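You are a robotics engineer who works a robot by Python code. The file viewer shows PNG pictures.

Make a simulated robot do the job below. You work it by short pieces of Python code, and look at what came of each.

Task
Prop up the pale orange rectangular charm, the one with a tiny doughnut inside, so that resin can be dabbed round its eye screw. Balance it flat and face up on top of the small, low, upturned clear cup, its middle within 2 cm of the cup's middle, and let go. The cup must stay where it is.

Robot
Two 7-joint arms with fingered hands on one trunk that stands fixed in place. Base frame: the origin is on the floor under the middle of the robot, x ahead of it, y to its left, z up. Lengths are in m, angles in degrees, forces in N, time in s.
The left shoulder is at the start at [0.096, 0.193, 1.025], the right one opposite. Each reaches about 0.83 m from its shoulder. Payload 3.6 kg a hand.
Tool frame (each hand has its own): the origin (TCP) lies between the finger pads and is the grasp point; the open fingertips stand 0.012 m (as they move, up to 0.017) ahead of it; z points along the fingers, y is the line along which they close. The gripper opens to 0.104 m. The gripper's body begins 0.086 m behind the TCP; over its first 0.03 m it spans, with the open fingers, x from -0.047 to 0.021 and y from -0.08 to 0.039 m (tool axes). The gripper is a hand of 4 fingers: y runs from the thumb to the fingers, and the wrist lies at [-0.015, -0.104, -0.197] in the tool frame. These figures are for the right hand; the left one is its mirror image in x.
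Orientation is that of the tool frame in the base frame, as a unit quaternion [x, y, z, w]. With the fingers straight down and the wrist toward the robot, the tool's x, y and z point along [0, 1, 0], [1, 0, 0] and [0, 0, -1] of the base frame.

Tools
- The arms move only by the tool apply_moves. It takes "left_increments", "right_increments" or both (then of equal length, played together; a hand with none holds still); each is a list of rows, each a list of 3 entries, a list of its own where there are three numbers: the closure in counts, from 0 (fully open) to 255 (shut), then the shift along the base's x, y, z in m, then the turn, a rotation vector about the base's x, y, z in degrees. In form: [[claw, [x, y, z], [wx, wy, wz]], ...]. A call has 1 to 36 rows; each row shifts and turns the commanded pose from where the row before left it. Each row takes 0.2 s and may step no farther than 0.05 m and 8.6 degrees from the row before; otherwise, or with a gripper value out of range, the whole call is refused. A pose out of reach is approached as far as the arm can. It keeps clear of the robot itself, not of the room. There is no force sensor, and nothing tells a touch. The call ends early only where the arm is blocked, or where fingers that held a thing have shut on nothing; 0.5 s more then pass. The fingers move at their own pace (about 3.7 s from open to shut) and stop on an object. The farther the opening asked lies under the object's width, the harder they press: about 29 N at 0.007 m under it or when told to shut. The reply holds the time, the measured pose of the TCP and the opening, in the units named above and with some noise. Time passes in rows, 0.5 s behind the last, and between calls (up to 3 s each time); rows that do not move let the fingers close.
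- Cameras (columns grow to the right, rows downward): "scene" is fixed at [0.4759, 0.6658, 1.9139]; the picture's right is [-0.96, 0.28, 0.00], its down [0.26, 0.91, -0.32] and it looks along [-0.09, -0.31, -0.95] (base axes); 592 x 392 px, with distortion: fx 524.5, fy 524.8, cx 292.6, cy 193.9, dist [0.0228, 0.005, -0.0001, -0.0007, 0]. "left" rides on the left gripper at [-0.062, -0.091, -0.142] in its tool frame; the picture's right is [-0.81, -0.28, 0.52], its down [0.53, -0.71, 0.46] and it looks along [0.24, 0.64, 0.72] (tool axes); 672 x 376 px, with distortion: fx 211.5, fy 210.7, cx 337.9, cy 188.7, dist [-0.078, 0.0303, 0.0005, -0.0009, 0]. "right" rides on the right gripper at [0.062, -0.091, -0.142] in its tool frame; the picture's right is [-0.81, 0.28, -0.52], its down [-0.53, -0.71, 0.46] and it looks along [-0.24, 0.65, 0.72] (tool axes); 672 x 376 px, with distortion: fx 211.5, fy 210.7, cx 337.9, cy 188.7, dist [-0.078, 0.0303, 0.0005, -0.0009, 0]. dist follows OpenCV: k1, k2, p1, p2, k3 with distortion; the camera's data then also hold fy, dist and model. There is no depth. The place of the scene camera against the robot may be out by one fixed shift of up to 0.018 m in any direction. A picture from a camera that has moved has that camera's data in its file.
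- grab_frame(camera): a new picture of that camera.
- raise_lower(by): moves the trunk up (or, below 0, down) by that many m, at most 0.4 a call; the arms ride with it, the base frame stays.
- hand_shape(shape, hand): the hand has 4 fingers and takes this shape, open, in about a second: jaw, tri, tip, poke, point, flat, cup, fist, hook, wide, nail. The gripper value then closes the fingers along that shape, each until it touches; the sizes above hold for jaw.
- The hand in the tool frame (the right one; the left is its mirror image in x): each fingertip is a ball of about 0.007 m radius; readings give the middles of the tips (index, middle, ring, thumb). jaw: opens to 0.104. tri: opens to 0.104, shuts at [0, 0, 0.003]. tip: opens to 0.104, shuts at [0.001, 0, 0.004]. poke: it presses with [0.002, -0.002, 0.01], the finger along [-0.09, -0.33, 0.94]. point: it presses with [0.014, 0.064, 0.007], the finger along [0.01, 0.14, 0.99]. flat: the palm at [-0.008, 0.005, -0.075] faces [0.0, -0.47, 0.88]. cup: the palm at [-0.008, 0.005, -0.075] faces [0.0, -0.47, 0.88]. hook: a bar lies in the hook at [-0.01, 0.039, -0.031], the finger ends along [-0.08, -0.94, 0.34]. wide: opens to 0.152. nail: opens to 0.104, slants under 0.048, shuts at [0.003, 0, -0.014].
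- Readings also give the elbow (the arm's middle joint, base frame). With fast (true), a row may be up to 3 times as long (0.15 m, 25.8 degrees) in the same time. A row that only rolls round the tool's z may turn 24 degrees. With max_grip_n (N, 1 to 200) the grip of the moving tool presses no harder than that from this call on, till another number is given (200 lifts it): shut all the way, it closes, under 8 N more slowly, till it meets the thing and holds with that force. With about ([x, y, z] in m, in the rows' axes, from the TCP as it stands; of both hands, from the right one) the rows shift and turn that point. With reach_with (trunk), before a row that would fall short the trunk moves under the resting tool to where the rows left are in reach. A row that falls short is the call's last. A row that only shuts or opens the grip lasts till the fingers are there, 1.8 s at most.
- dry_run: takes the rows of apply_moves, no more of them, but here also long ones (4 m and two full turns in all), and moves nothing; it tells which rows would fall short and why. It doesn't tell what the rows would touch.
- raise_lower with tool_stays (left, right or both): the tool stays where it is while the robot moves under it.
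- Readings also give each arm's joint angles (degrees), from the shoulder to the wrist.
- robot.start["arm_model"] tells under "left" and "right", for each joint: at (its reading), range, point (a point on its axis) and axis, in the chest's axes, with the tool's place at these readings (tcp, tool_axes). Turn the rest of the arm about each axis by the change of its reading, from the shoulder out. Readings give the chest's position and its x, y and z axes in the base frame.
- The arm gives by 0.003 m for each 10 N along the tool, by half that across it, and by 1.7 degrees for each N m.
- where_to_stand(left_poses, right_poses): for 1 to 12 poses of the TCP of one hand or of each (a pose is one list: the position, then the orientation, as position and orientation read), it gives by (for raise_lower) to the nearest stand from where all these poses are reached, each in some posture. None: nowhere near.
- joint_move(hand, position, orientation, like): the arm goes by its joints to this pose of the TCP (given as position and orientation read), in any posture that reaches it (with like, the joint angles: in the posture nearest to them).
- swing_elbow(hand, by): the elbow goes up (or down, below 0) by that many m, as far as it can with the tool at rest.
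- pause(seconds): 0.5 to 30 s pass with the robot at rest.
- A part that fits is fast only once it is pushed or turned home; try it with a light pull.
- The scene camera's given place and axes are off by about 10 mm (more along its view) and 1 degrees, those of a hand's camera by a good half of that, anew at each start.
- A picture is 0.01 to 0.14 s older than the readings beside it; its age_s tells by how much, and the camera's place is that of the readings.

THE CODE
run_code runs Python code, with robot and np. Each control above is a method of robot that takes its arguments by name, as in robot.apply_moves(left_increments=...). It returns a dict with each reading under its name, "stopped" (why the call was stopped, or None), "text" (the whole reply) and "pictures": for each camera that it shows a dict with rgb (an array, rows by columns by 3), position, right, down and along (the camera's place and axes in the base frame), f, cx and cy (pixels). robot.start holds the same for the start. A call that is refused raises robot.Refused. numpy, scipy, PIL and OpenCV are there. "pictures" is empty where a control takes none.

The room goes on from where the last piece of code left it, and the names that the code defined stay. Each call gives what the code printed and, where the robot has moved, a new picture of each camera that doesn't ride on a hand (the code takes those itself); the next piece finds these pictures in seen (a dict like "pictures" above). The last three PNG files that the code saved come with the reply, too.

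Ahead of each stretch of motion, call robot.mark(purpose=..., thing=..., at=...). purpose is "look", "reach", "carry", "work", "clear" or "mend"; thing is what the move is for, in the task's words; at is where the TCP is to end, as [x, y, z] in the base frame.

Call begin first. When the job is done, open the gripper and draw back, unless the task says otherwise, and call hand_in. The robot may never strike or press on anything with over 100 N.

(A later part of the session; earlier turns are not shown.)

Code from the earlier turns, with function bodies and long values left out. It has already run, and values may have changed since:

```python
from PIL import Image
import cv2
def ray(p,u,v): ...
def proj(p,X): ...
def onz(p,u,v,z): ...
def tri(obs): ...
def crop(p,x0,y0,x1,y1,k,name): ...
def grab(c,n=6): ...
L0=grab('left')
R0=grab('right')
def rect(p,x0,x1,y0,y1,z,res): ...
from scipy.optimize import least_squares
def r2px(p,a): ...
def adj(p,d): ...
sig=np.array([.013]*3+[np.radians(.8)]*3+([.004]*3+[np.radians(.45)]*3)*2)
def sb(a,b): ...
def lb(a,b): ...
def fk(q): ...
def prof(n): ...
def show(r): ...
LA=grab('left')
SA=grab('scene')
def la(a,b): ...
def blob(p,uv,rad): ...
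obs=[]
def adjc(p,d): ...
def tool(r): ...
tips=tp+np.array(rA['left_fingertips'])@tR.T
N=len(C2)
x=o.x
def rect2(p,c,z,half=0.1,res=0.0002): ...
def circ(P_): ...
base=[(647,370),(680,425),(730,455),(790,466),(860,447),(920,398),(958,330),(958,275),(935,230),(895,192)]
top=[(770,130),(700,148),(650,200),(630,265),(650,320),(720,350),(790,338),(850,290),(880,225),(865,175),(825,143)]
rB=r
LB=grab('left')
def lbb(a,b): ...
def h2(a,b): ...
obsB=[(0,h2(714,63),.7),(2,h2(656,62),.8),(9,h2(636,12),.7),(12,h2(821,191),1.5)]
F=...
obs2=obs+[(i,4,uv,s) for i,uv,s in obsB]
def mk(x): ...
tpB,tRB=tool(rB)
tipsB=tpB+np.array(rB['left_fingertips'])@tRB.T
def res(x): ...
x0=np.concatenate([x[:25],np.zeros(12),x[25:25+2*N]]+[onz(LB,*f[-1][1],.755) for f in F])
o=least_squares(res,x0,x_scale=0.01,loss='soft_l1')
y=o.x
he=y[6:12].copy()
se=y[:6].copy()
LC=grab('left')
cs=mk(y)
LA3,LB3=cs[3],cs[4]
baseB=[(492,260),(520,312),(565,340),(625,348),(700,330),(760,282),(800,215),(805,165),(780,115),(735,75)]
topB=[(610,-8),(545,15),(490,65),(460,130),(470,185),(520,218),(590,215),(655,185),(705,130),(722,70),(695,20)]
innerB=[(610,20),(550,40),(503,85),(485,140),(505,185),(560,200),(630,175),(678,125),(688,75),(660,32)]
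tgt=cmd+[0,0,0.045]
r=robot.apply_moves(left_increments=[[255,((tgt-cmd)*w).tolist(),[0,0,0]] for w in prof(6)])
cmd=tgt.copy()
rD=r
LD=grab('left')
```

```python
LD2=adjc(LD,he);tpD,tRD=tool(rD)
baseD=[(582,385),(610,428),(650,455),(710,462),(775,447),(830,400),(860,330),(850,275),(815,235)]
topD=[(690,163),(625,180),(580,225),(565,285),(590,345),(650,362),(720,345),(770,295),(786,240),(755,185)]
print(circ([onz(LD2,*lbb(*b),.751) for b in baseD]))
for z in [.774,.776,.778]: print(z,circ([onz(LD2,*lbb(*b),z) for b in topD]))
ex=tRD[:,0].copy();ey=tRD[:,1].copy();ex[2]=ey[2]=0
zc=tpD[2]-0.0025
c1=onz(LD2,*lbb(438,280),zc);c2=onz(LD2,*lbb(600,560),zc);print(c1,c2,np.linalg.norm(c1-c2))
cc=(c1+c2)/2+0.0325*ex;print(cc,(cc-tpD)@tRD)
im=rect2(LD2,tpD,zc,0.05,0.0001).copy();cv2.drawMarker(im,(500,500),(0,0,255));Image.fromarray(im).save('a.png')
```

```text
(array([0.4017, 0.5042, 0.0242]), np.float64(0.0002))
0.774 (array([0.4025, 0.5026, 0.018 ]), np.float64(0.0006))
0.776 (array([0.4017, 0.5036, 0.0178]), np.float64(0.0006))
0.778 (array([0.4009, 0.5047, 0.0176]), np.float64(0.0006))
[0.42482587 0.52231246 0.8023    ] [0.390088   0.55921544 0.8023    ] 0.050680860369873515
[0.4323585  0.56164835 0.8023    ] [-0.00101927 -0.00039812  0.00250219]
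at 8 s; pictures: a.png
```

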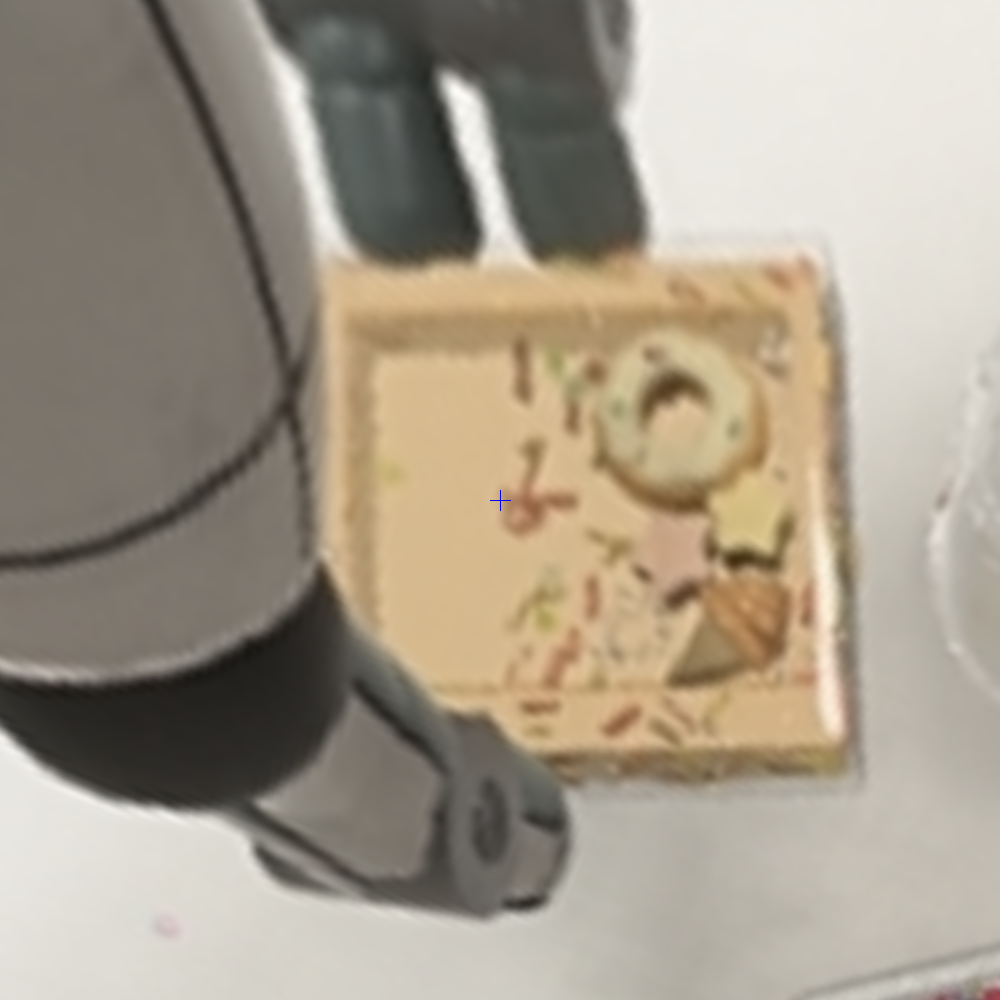

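```python
LC2=adjc(LC,he)
for a,b in [((997,122),(1028,290)),((887,110),(932,275)),((928,258),(965,402)),((930,190),(968,345))]:
    print(tri([(LC2,*lbb(*a)),(LD2,*lbb(*b))]))
S3=adj(SA,se)
print(tri([(S3,*sb(735,290)),(LC2,*lbb(935,215)),(LD2,*lbb(972,370))]))
print(tri([(S3,*sb(760,200)),(LC2,*lbb(997,122)),(LD2,*lbb(1028,290))]))
```

```text
(array([0.35204056, 0.50126641, 0.7665996 ]), [0.0002, 0.0002])
(array([0.36460565, 0.50001283, 0.76765267]), [0.0, 0.0])
(array([0.35855712, 0.51741536, 0.76207174]), [0.0001, 0.0001])
(array([0.35888567, 0.50963652, 0.76475893]), [0.0, 0.0])
(array([0.35981961, 0.50783014, 0.75418792]), [0.0003, 0.0008, 0.001])
(array([0.35290266, 0.4963496 , 0.75868762]), [0.0008, 0.0007, 0.0008])
at 8 s; pictures: none, as the robot has not moved
```

```python
d=np.array([0.4017,0.5040])-cc[:2]
tgt=np.array([cmd[0]+d[0],cmd[1]+d[1],0.7880])
robot.mark(purpose='carry',thing='pale orange rectangular charm onto the upturned clear cup',at=tgt.tolist())
wxy=np.r_[prof(7),np.zeros(4)];wz=np.r_[np.zeros(3),prof(8)]
rows=[[255,[d[0]*a,d[1]*a,(tgt[2]-cmd[2])*b],[0,0,0]] for a,b in zip(wxy,wz)]
r=robot.apply_moves(left_increments=rows);show(r);cmd=tgt.copy()
rE=r;LE=grab('left');print(LE['position']);LE2=adjc(LE,he)
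crop(LE,290,140,470,320,6,'b.png')
im=np.array(Image.open('b.png'))
th=np.linspace(0,2*np.pi,40)
for rad,z in [(.0242,.751),(.0178,.776)]:
    for uv in (proj(LE2,np.c_[.4017+rad*np.cos(th),.504+rad*np.sin(th),0*th+z])+.5-[290,140])*6: cv2.circle(im,tuple(int(v) for v in uv),2,(255,0,0),-1)
Image.fromarray(im).save('b.png')
```

```text
{'stopped': None, 'time': 10.7, 'left_position': [0.4025, 0.5056, 0.7899], 'left_orientation': [0.94, 0.342, -0.001, 0.0], 'left_width': 0.0465, 'left_shape': 'tri', 'left_fingertips': [[-0.009, 0.0301, 0.0041], [0.009, 0.0299, 0.0043], [0.0258, -0.0044, -0.065], [-0.001, -0.0317, 0.0029]], 'left_joint angles': [15.3, 69.3, 37.9, 86.9, 102.9, -86.9, -62.8], 'left_elbow': [0.0841, 0.491, 0.9293], "left joints allow a turn about the tool's z of": [20.0, -150.0], 'chest position': [0.0804, 0.0008, 1.037]}
[0.2971 0.5346 0.9296]
at 11 s; pictures: scene, b.png
```

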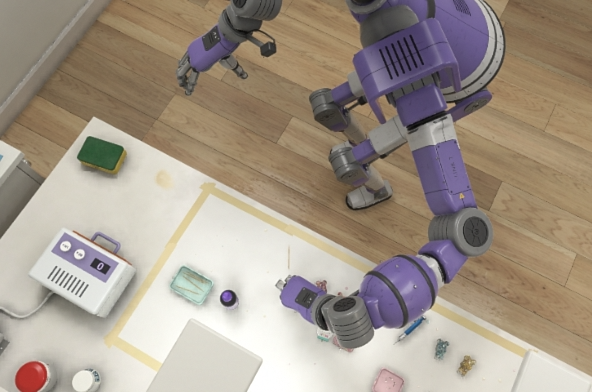

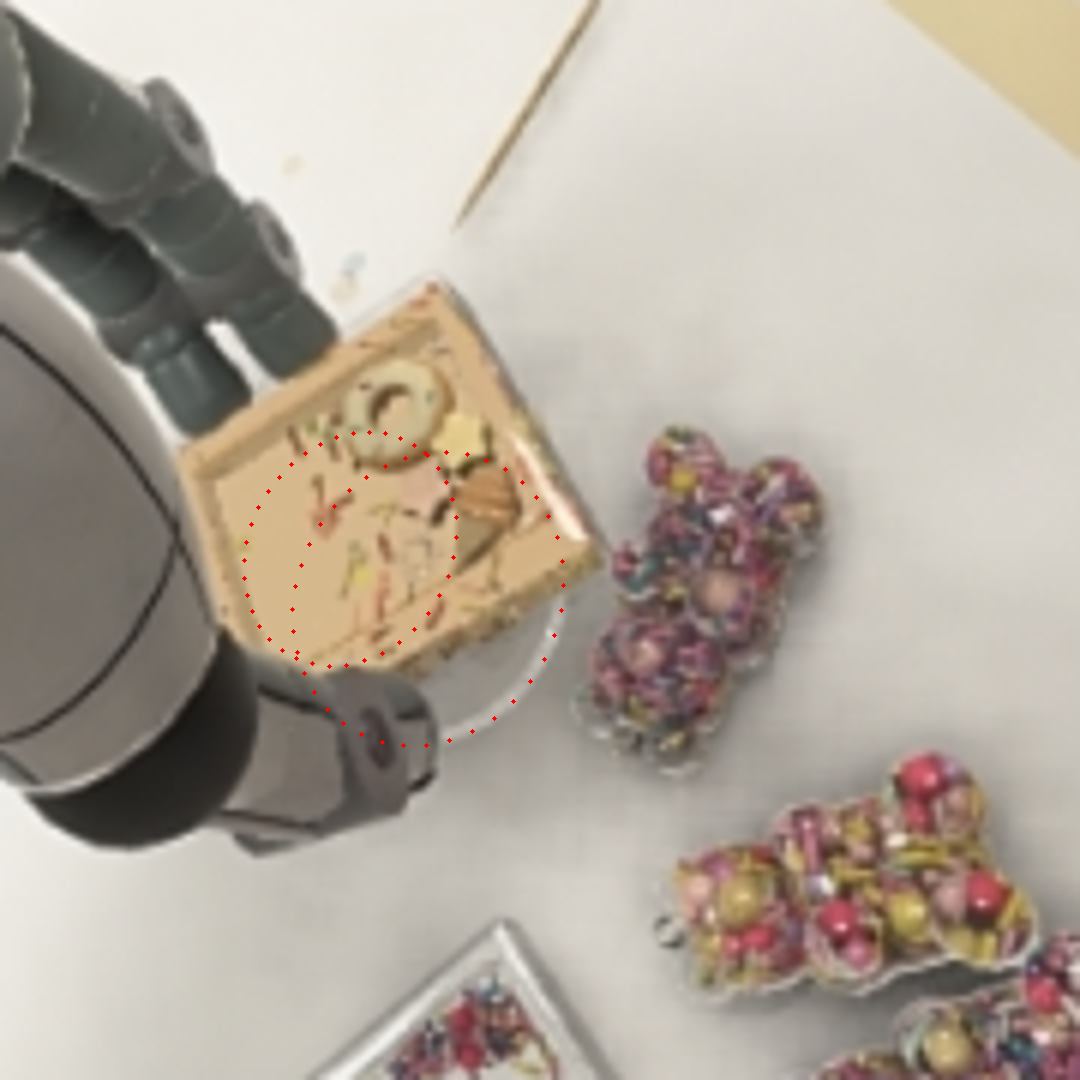

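```python
tgt=np.array([0.385,0.445,0.90])
robot.mark(purpose='clear',thing='pale orange rectangular charm',at=tgt.tolist())
dd=tgt-cmd
wz=np.r_[prof(8),0];wxy=np.r_[np.zeros(3),prof(6)]
rows=[[85,[0,0,0],[0,0,0]]]+[[int(c),[dd[0]*a,dd[1]*a,dd[2]*b],[0,0,0]] for a,b,c in zip(wxy,wz,np.linspace(75,0,9))]
r=robot.apply_moves(left_increments=rows);show(r);cmd=tgt.copy()
LF=grab('left');SF=grab('scene');LF2=adjc(LF,he);SF2=adj(SF,se)
Image.fromarray(LF['rgb']).resize((1344,752),Image.BICUBIC).save('a.png')
crop(SF,270,265,345,350,12,'b.png')
print(proj(LF2,[.4017,.504,.785]),(proj(SF2,[.4017,.504,.785])+.5-[270,265])*12)
```

```text
{'stopped': None, 'time': 14.1, 'left_position': [0.3845, 0.4445, 0.9001], 'left_orientation': [0.94, 0.342, 0.0, 0.0], 'left_width': 0.0978, 'left_shape': 'tri', 'left_fingertips': [[-0.0083, 0.0589, 0.003], [0.0079, 0.0593, 0.0047], [0.0252, -0.0073, -0.0568], [-0.0006, -0.0591, 0.0018]], 'left_joint angles': [18.0, 71.2, 51.3, 102.8, 105.7, -98.0, -41.8], 'left_elbow': [0.0858, 0.4943, 0.9439], "left joints allow a turn about the tool's z of": [130.0, -120.0], 'chest position': [0.0804, 0.0008, 1.037]}
[[362.44607653 299.76803422]] [[410.66605597 388.79680703]]
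at 14 s; pictures: scene, a.png, b.png
```

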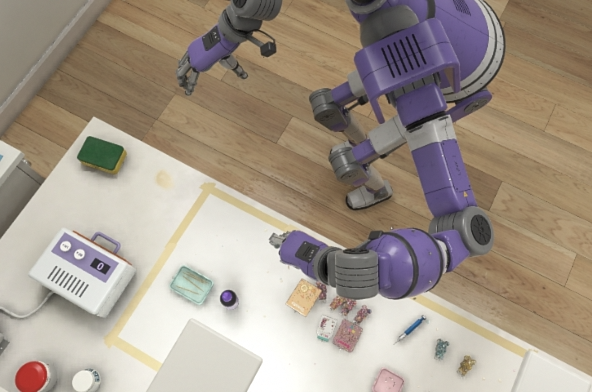

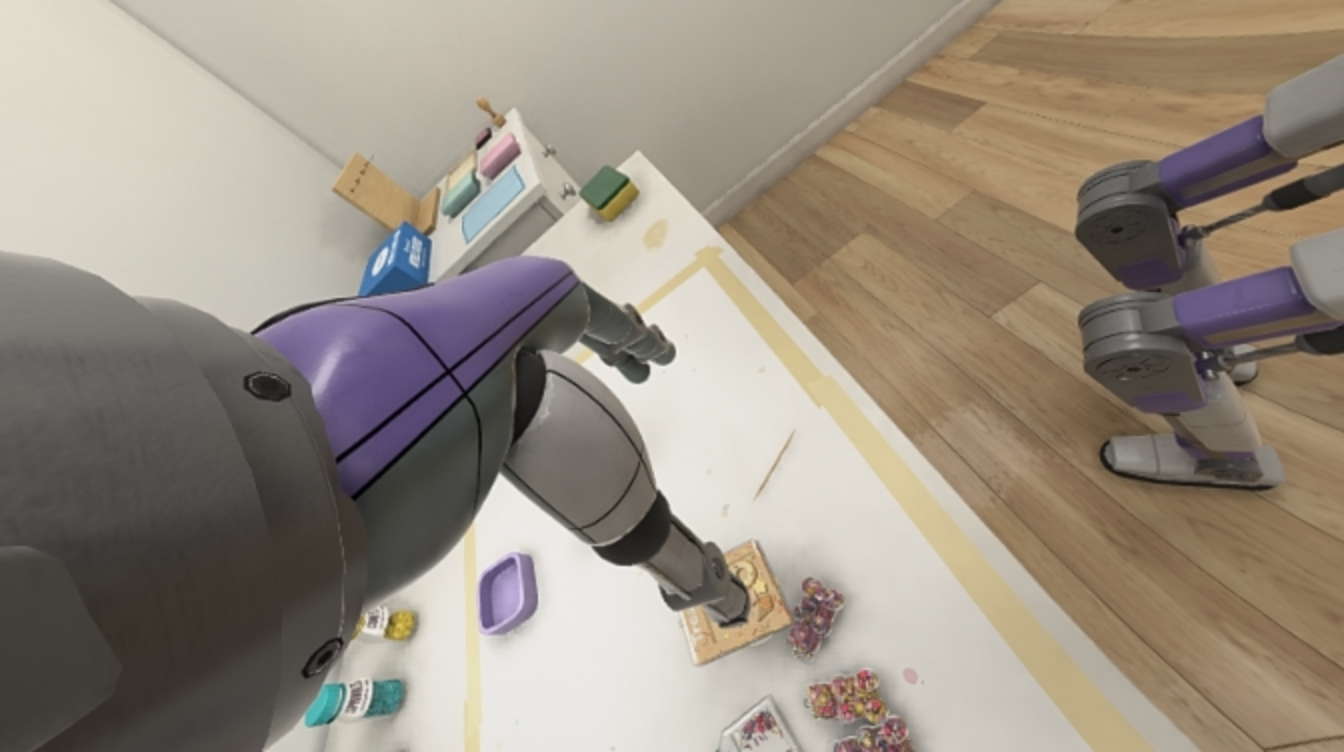

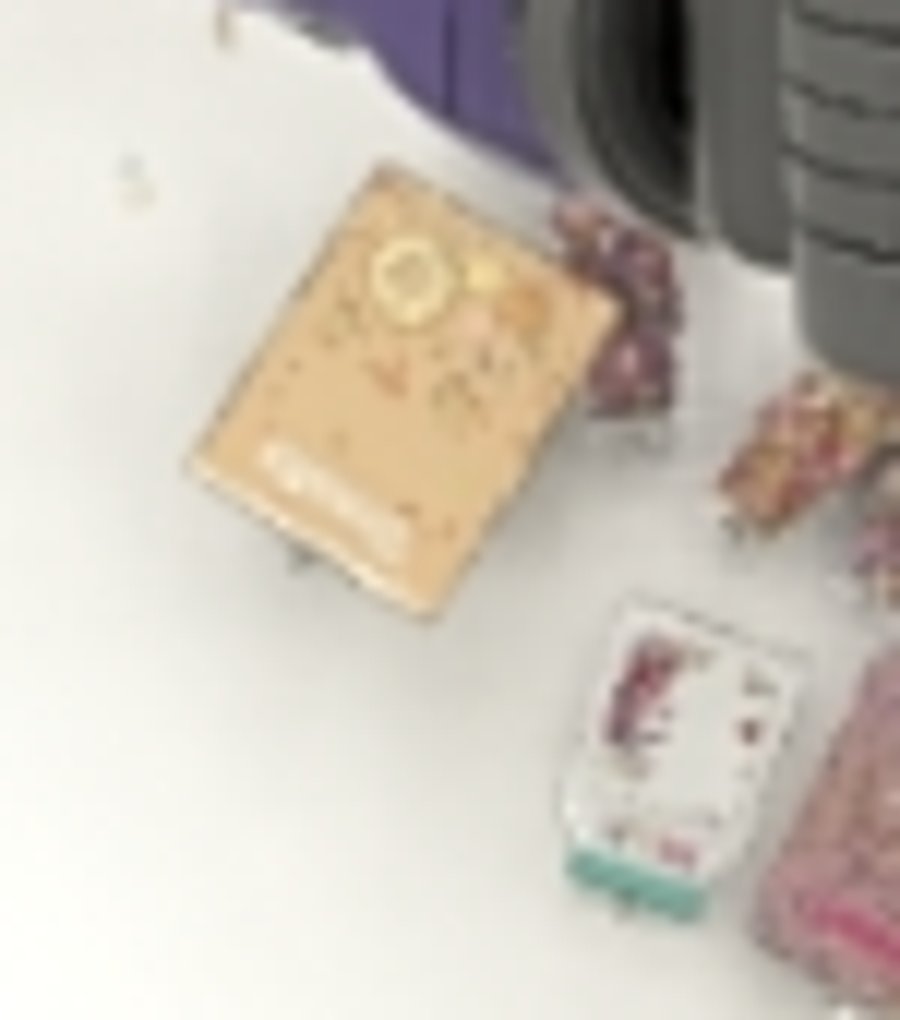

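```python
def sf(a,b): return 270+a/12-.5,265+b/12-.5
cs_=[(385,158),(625,305),(428,628),(183,465)]
for a,b in zip(cs_[:3],[(755,538),(792,621),(696,666)]): print(tri([(SF2,*sf(*a)),(LF2,*h2(*b))]))
print(np.mean([onz(SF2,*sf(*a),.785) for a in cs_],0))
crop(LF,320,255,430,345,10,'a.png');im=np.array(Image.open('a.png'))
for uv in (proj(LF2,np.c_[.4017+.0242*np.cos(th),.504+.0242*np.sin(th),0*th+.751])+.5-[320,255])*10: cv2.circle(im,tuple(int(v) for v in uv),2,(255,0,0),-1)
Image.fromarray(im).save('a.png')
```

```text
(array([0.39411034, 0.46328508, 0.78471599]), [0.0003, 0.0003])
(array([0.3603487 , 0.50059442, 0.78487363]), [0.0001, 0.0001])
(array([0.41048992, 0.54480346, 0.78205876]), [0.0003, 0.0003])
[0.40247512 0.50346108 0.785     ]
at 14 s; pictures: a.png
```

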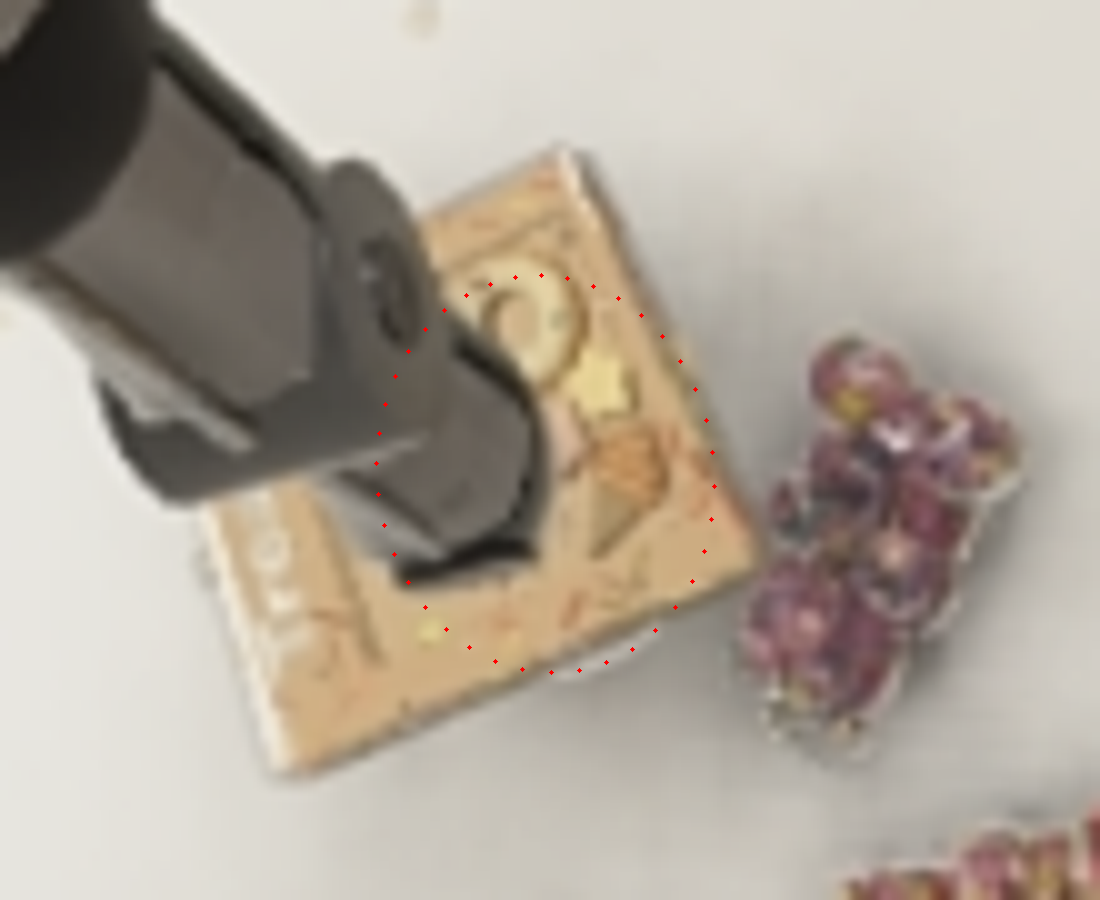

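Request:
hand_in()

```text
Handed in.
```

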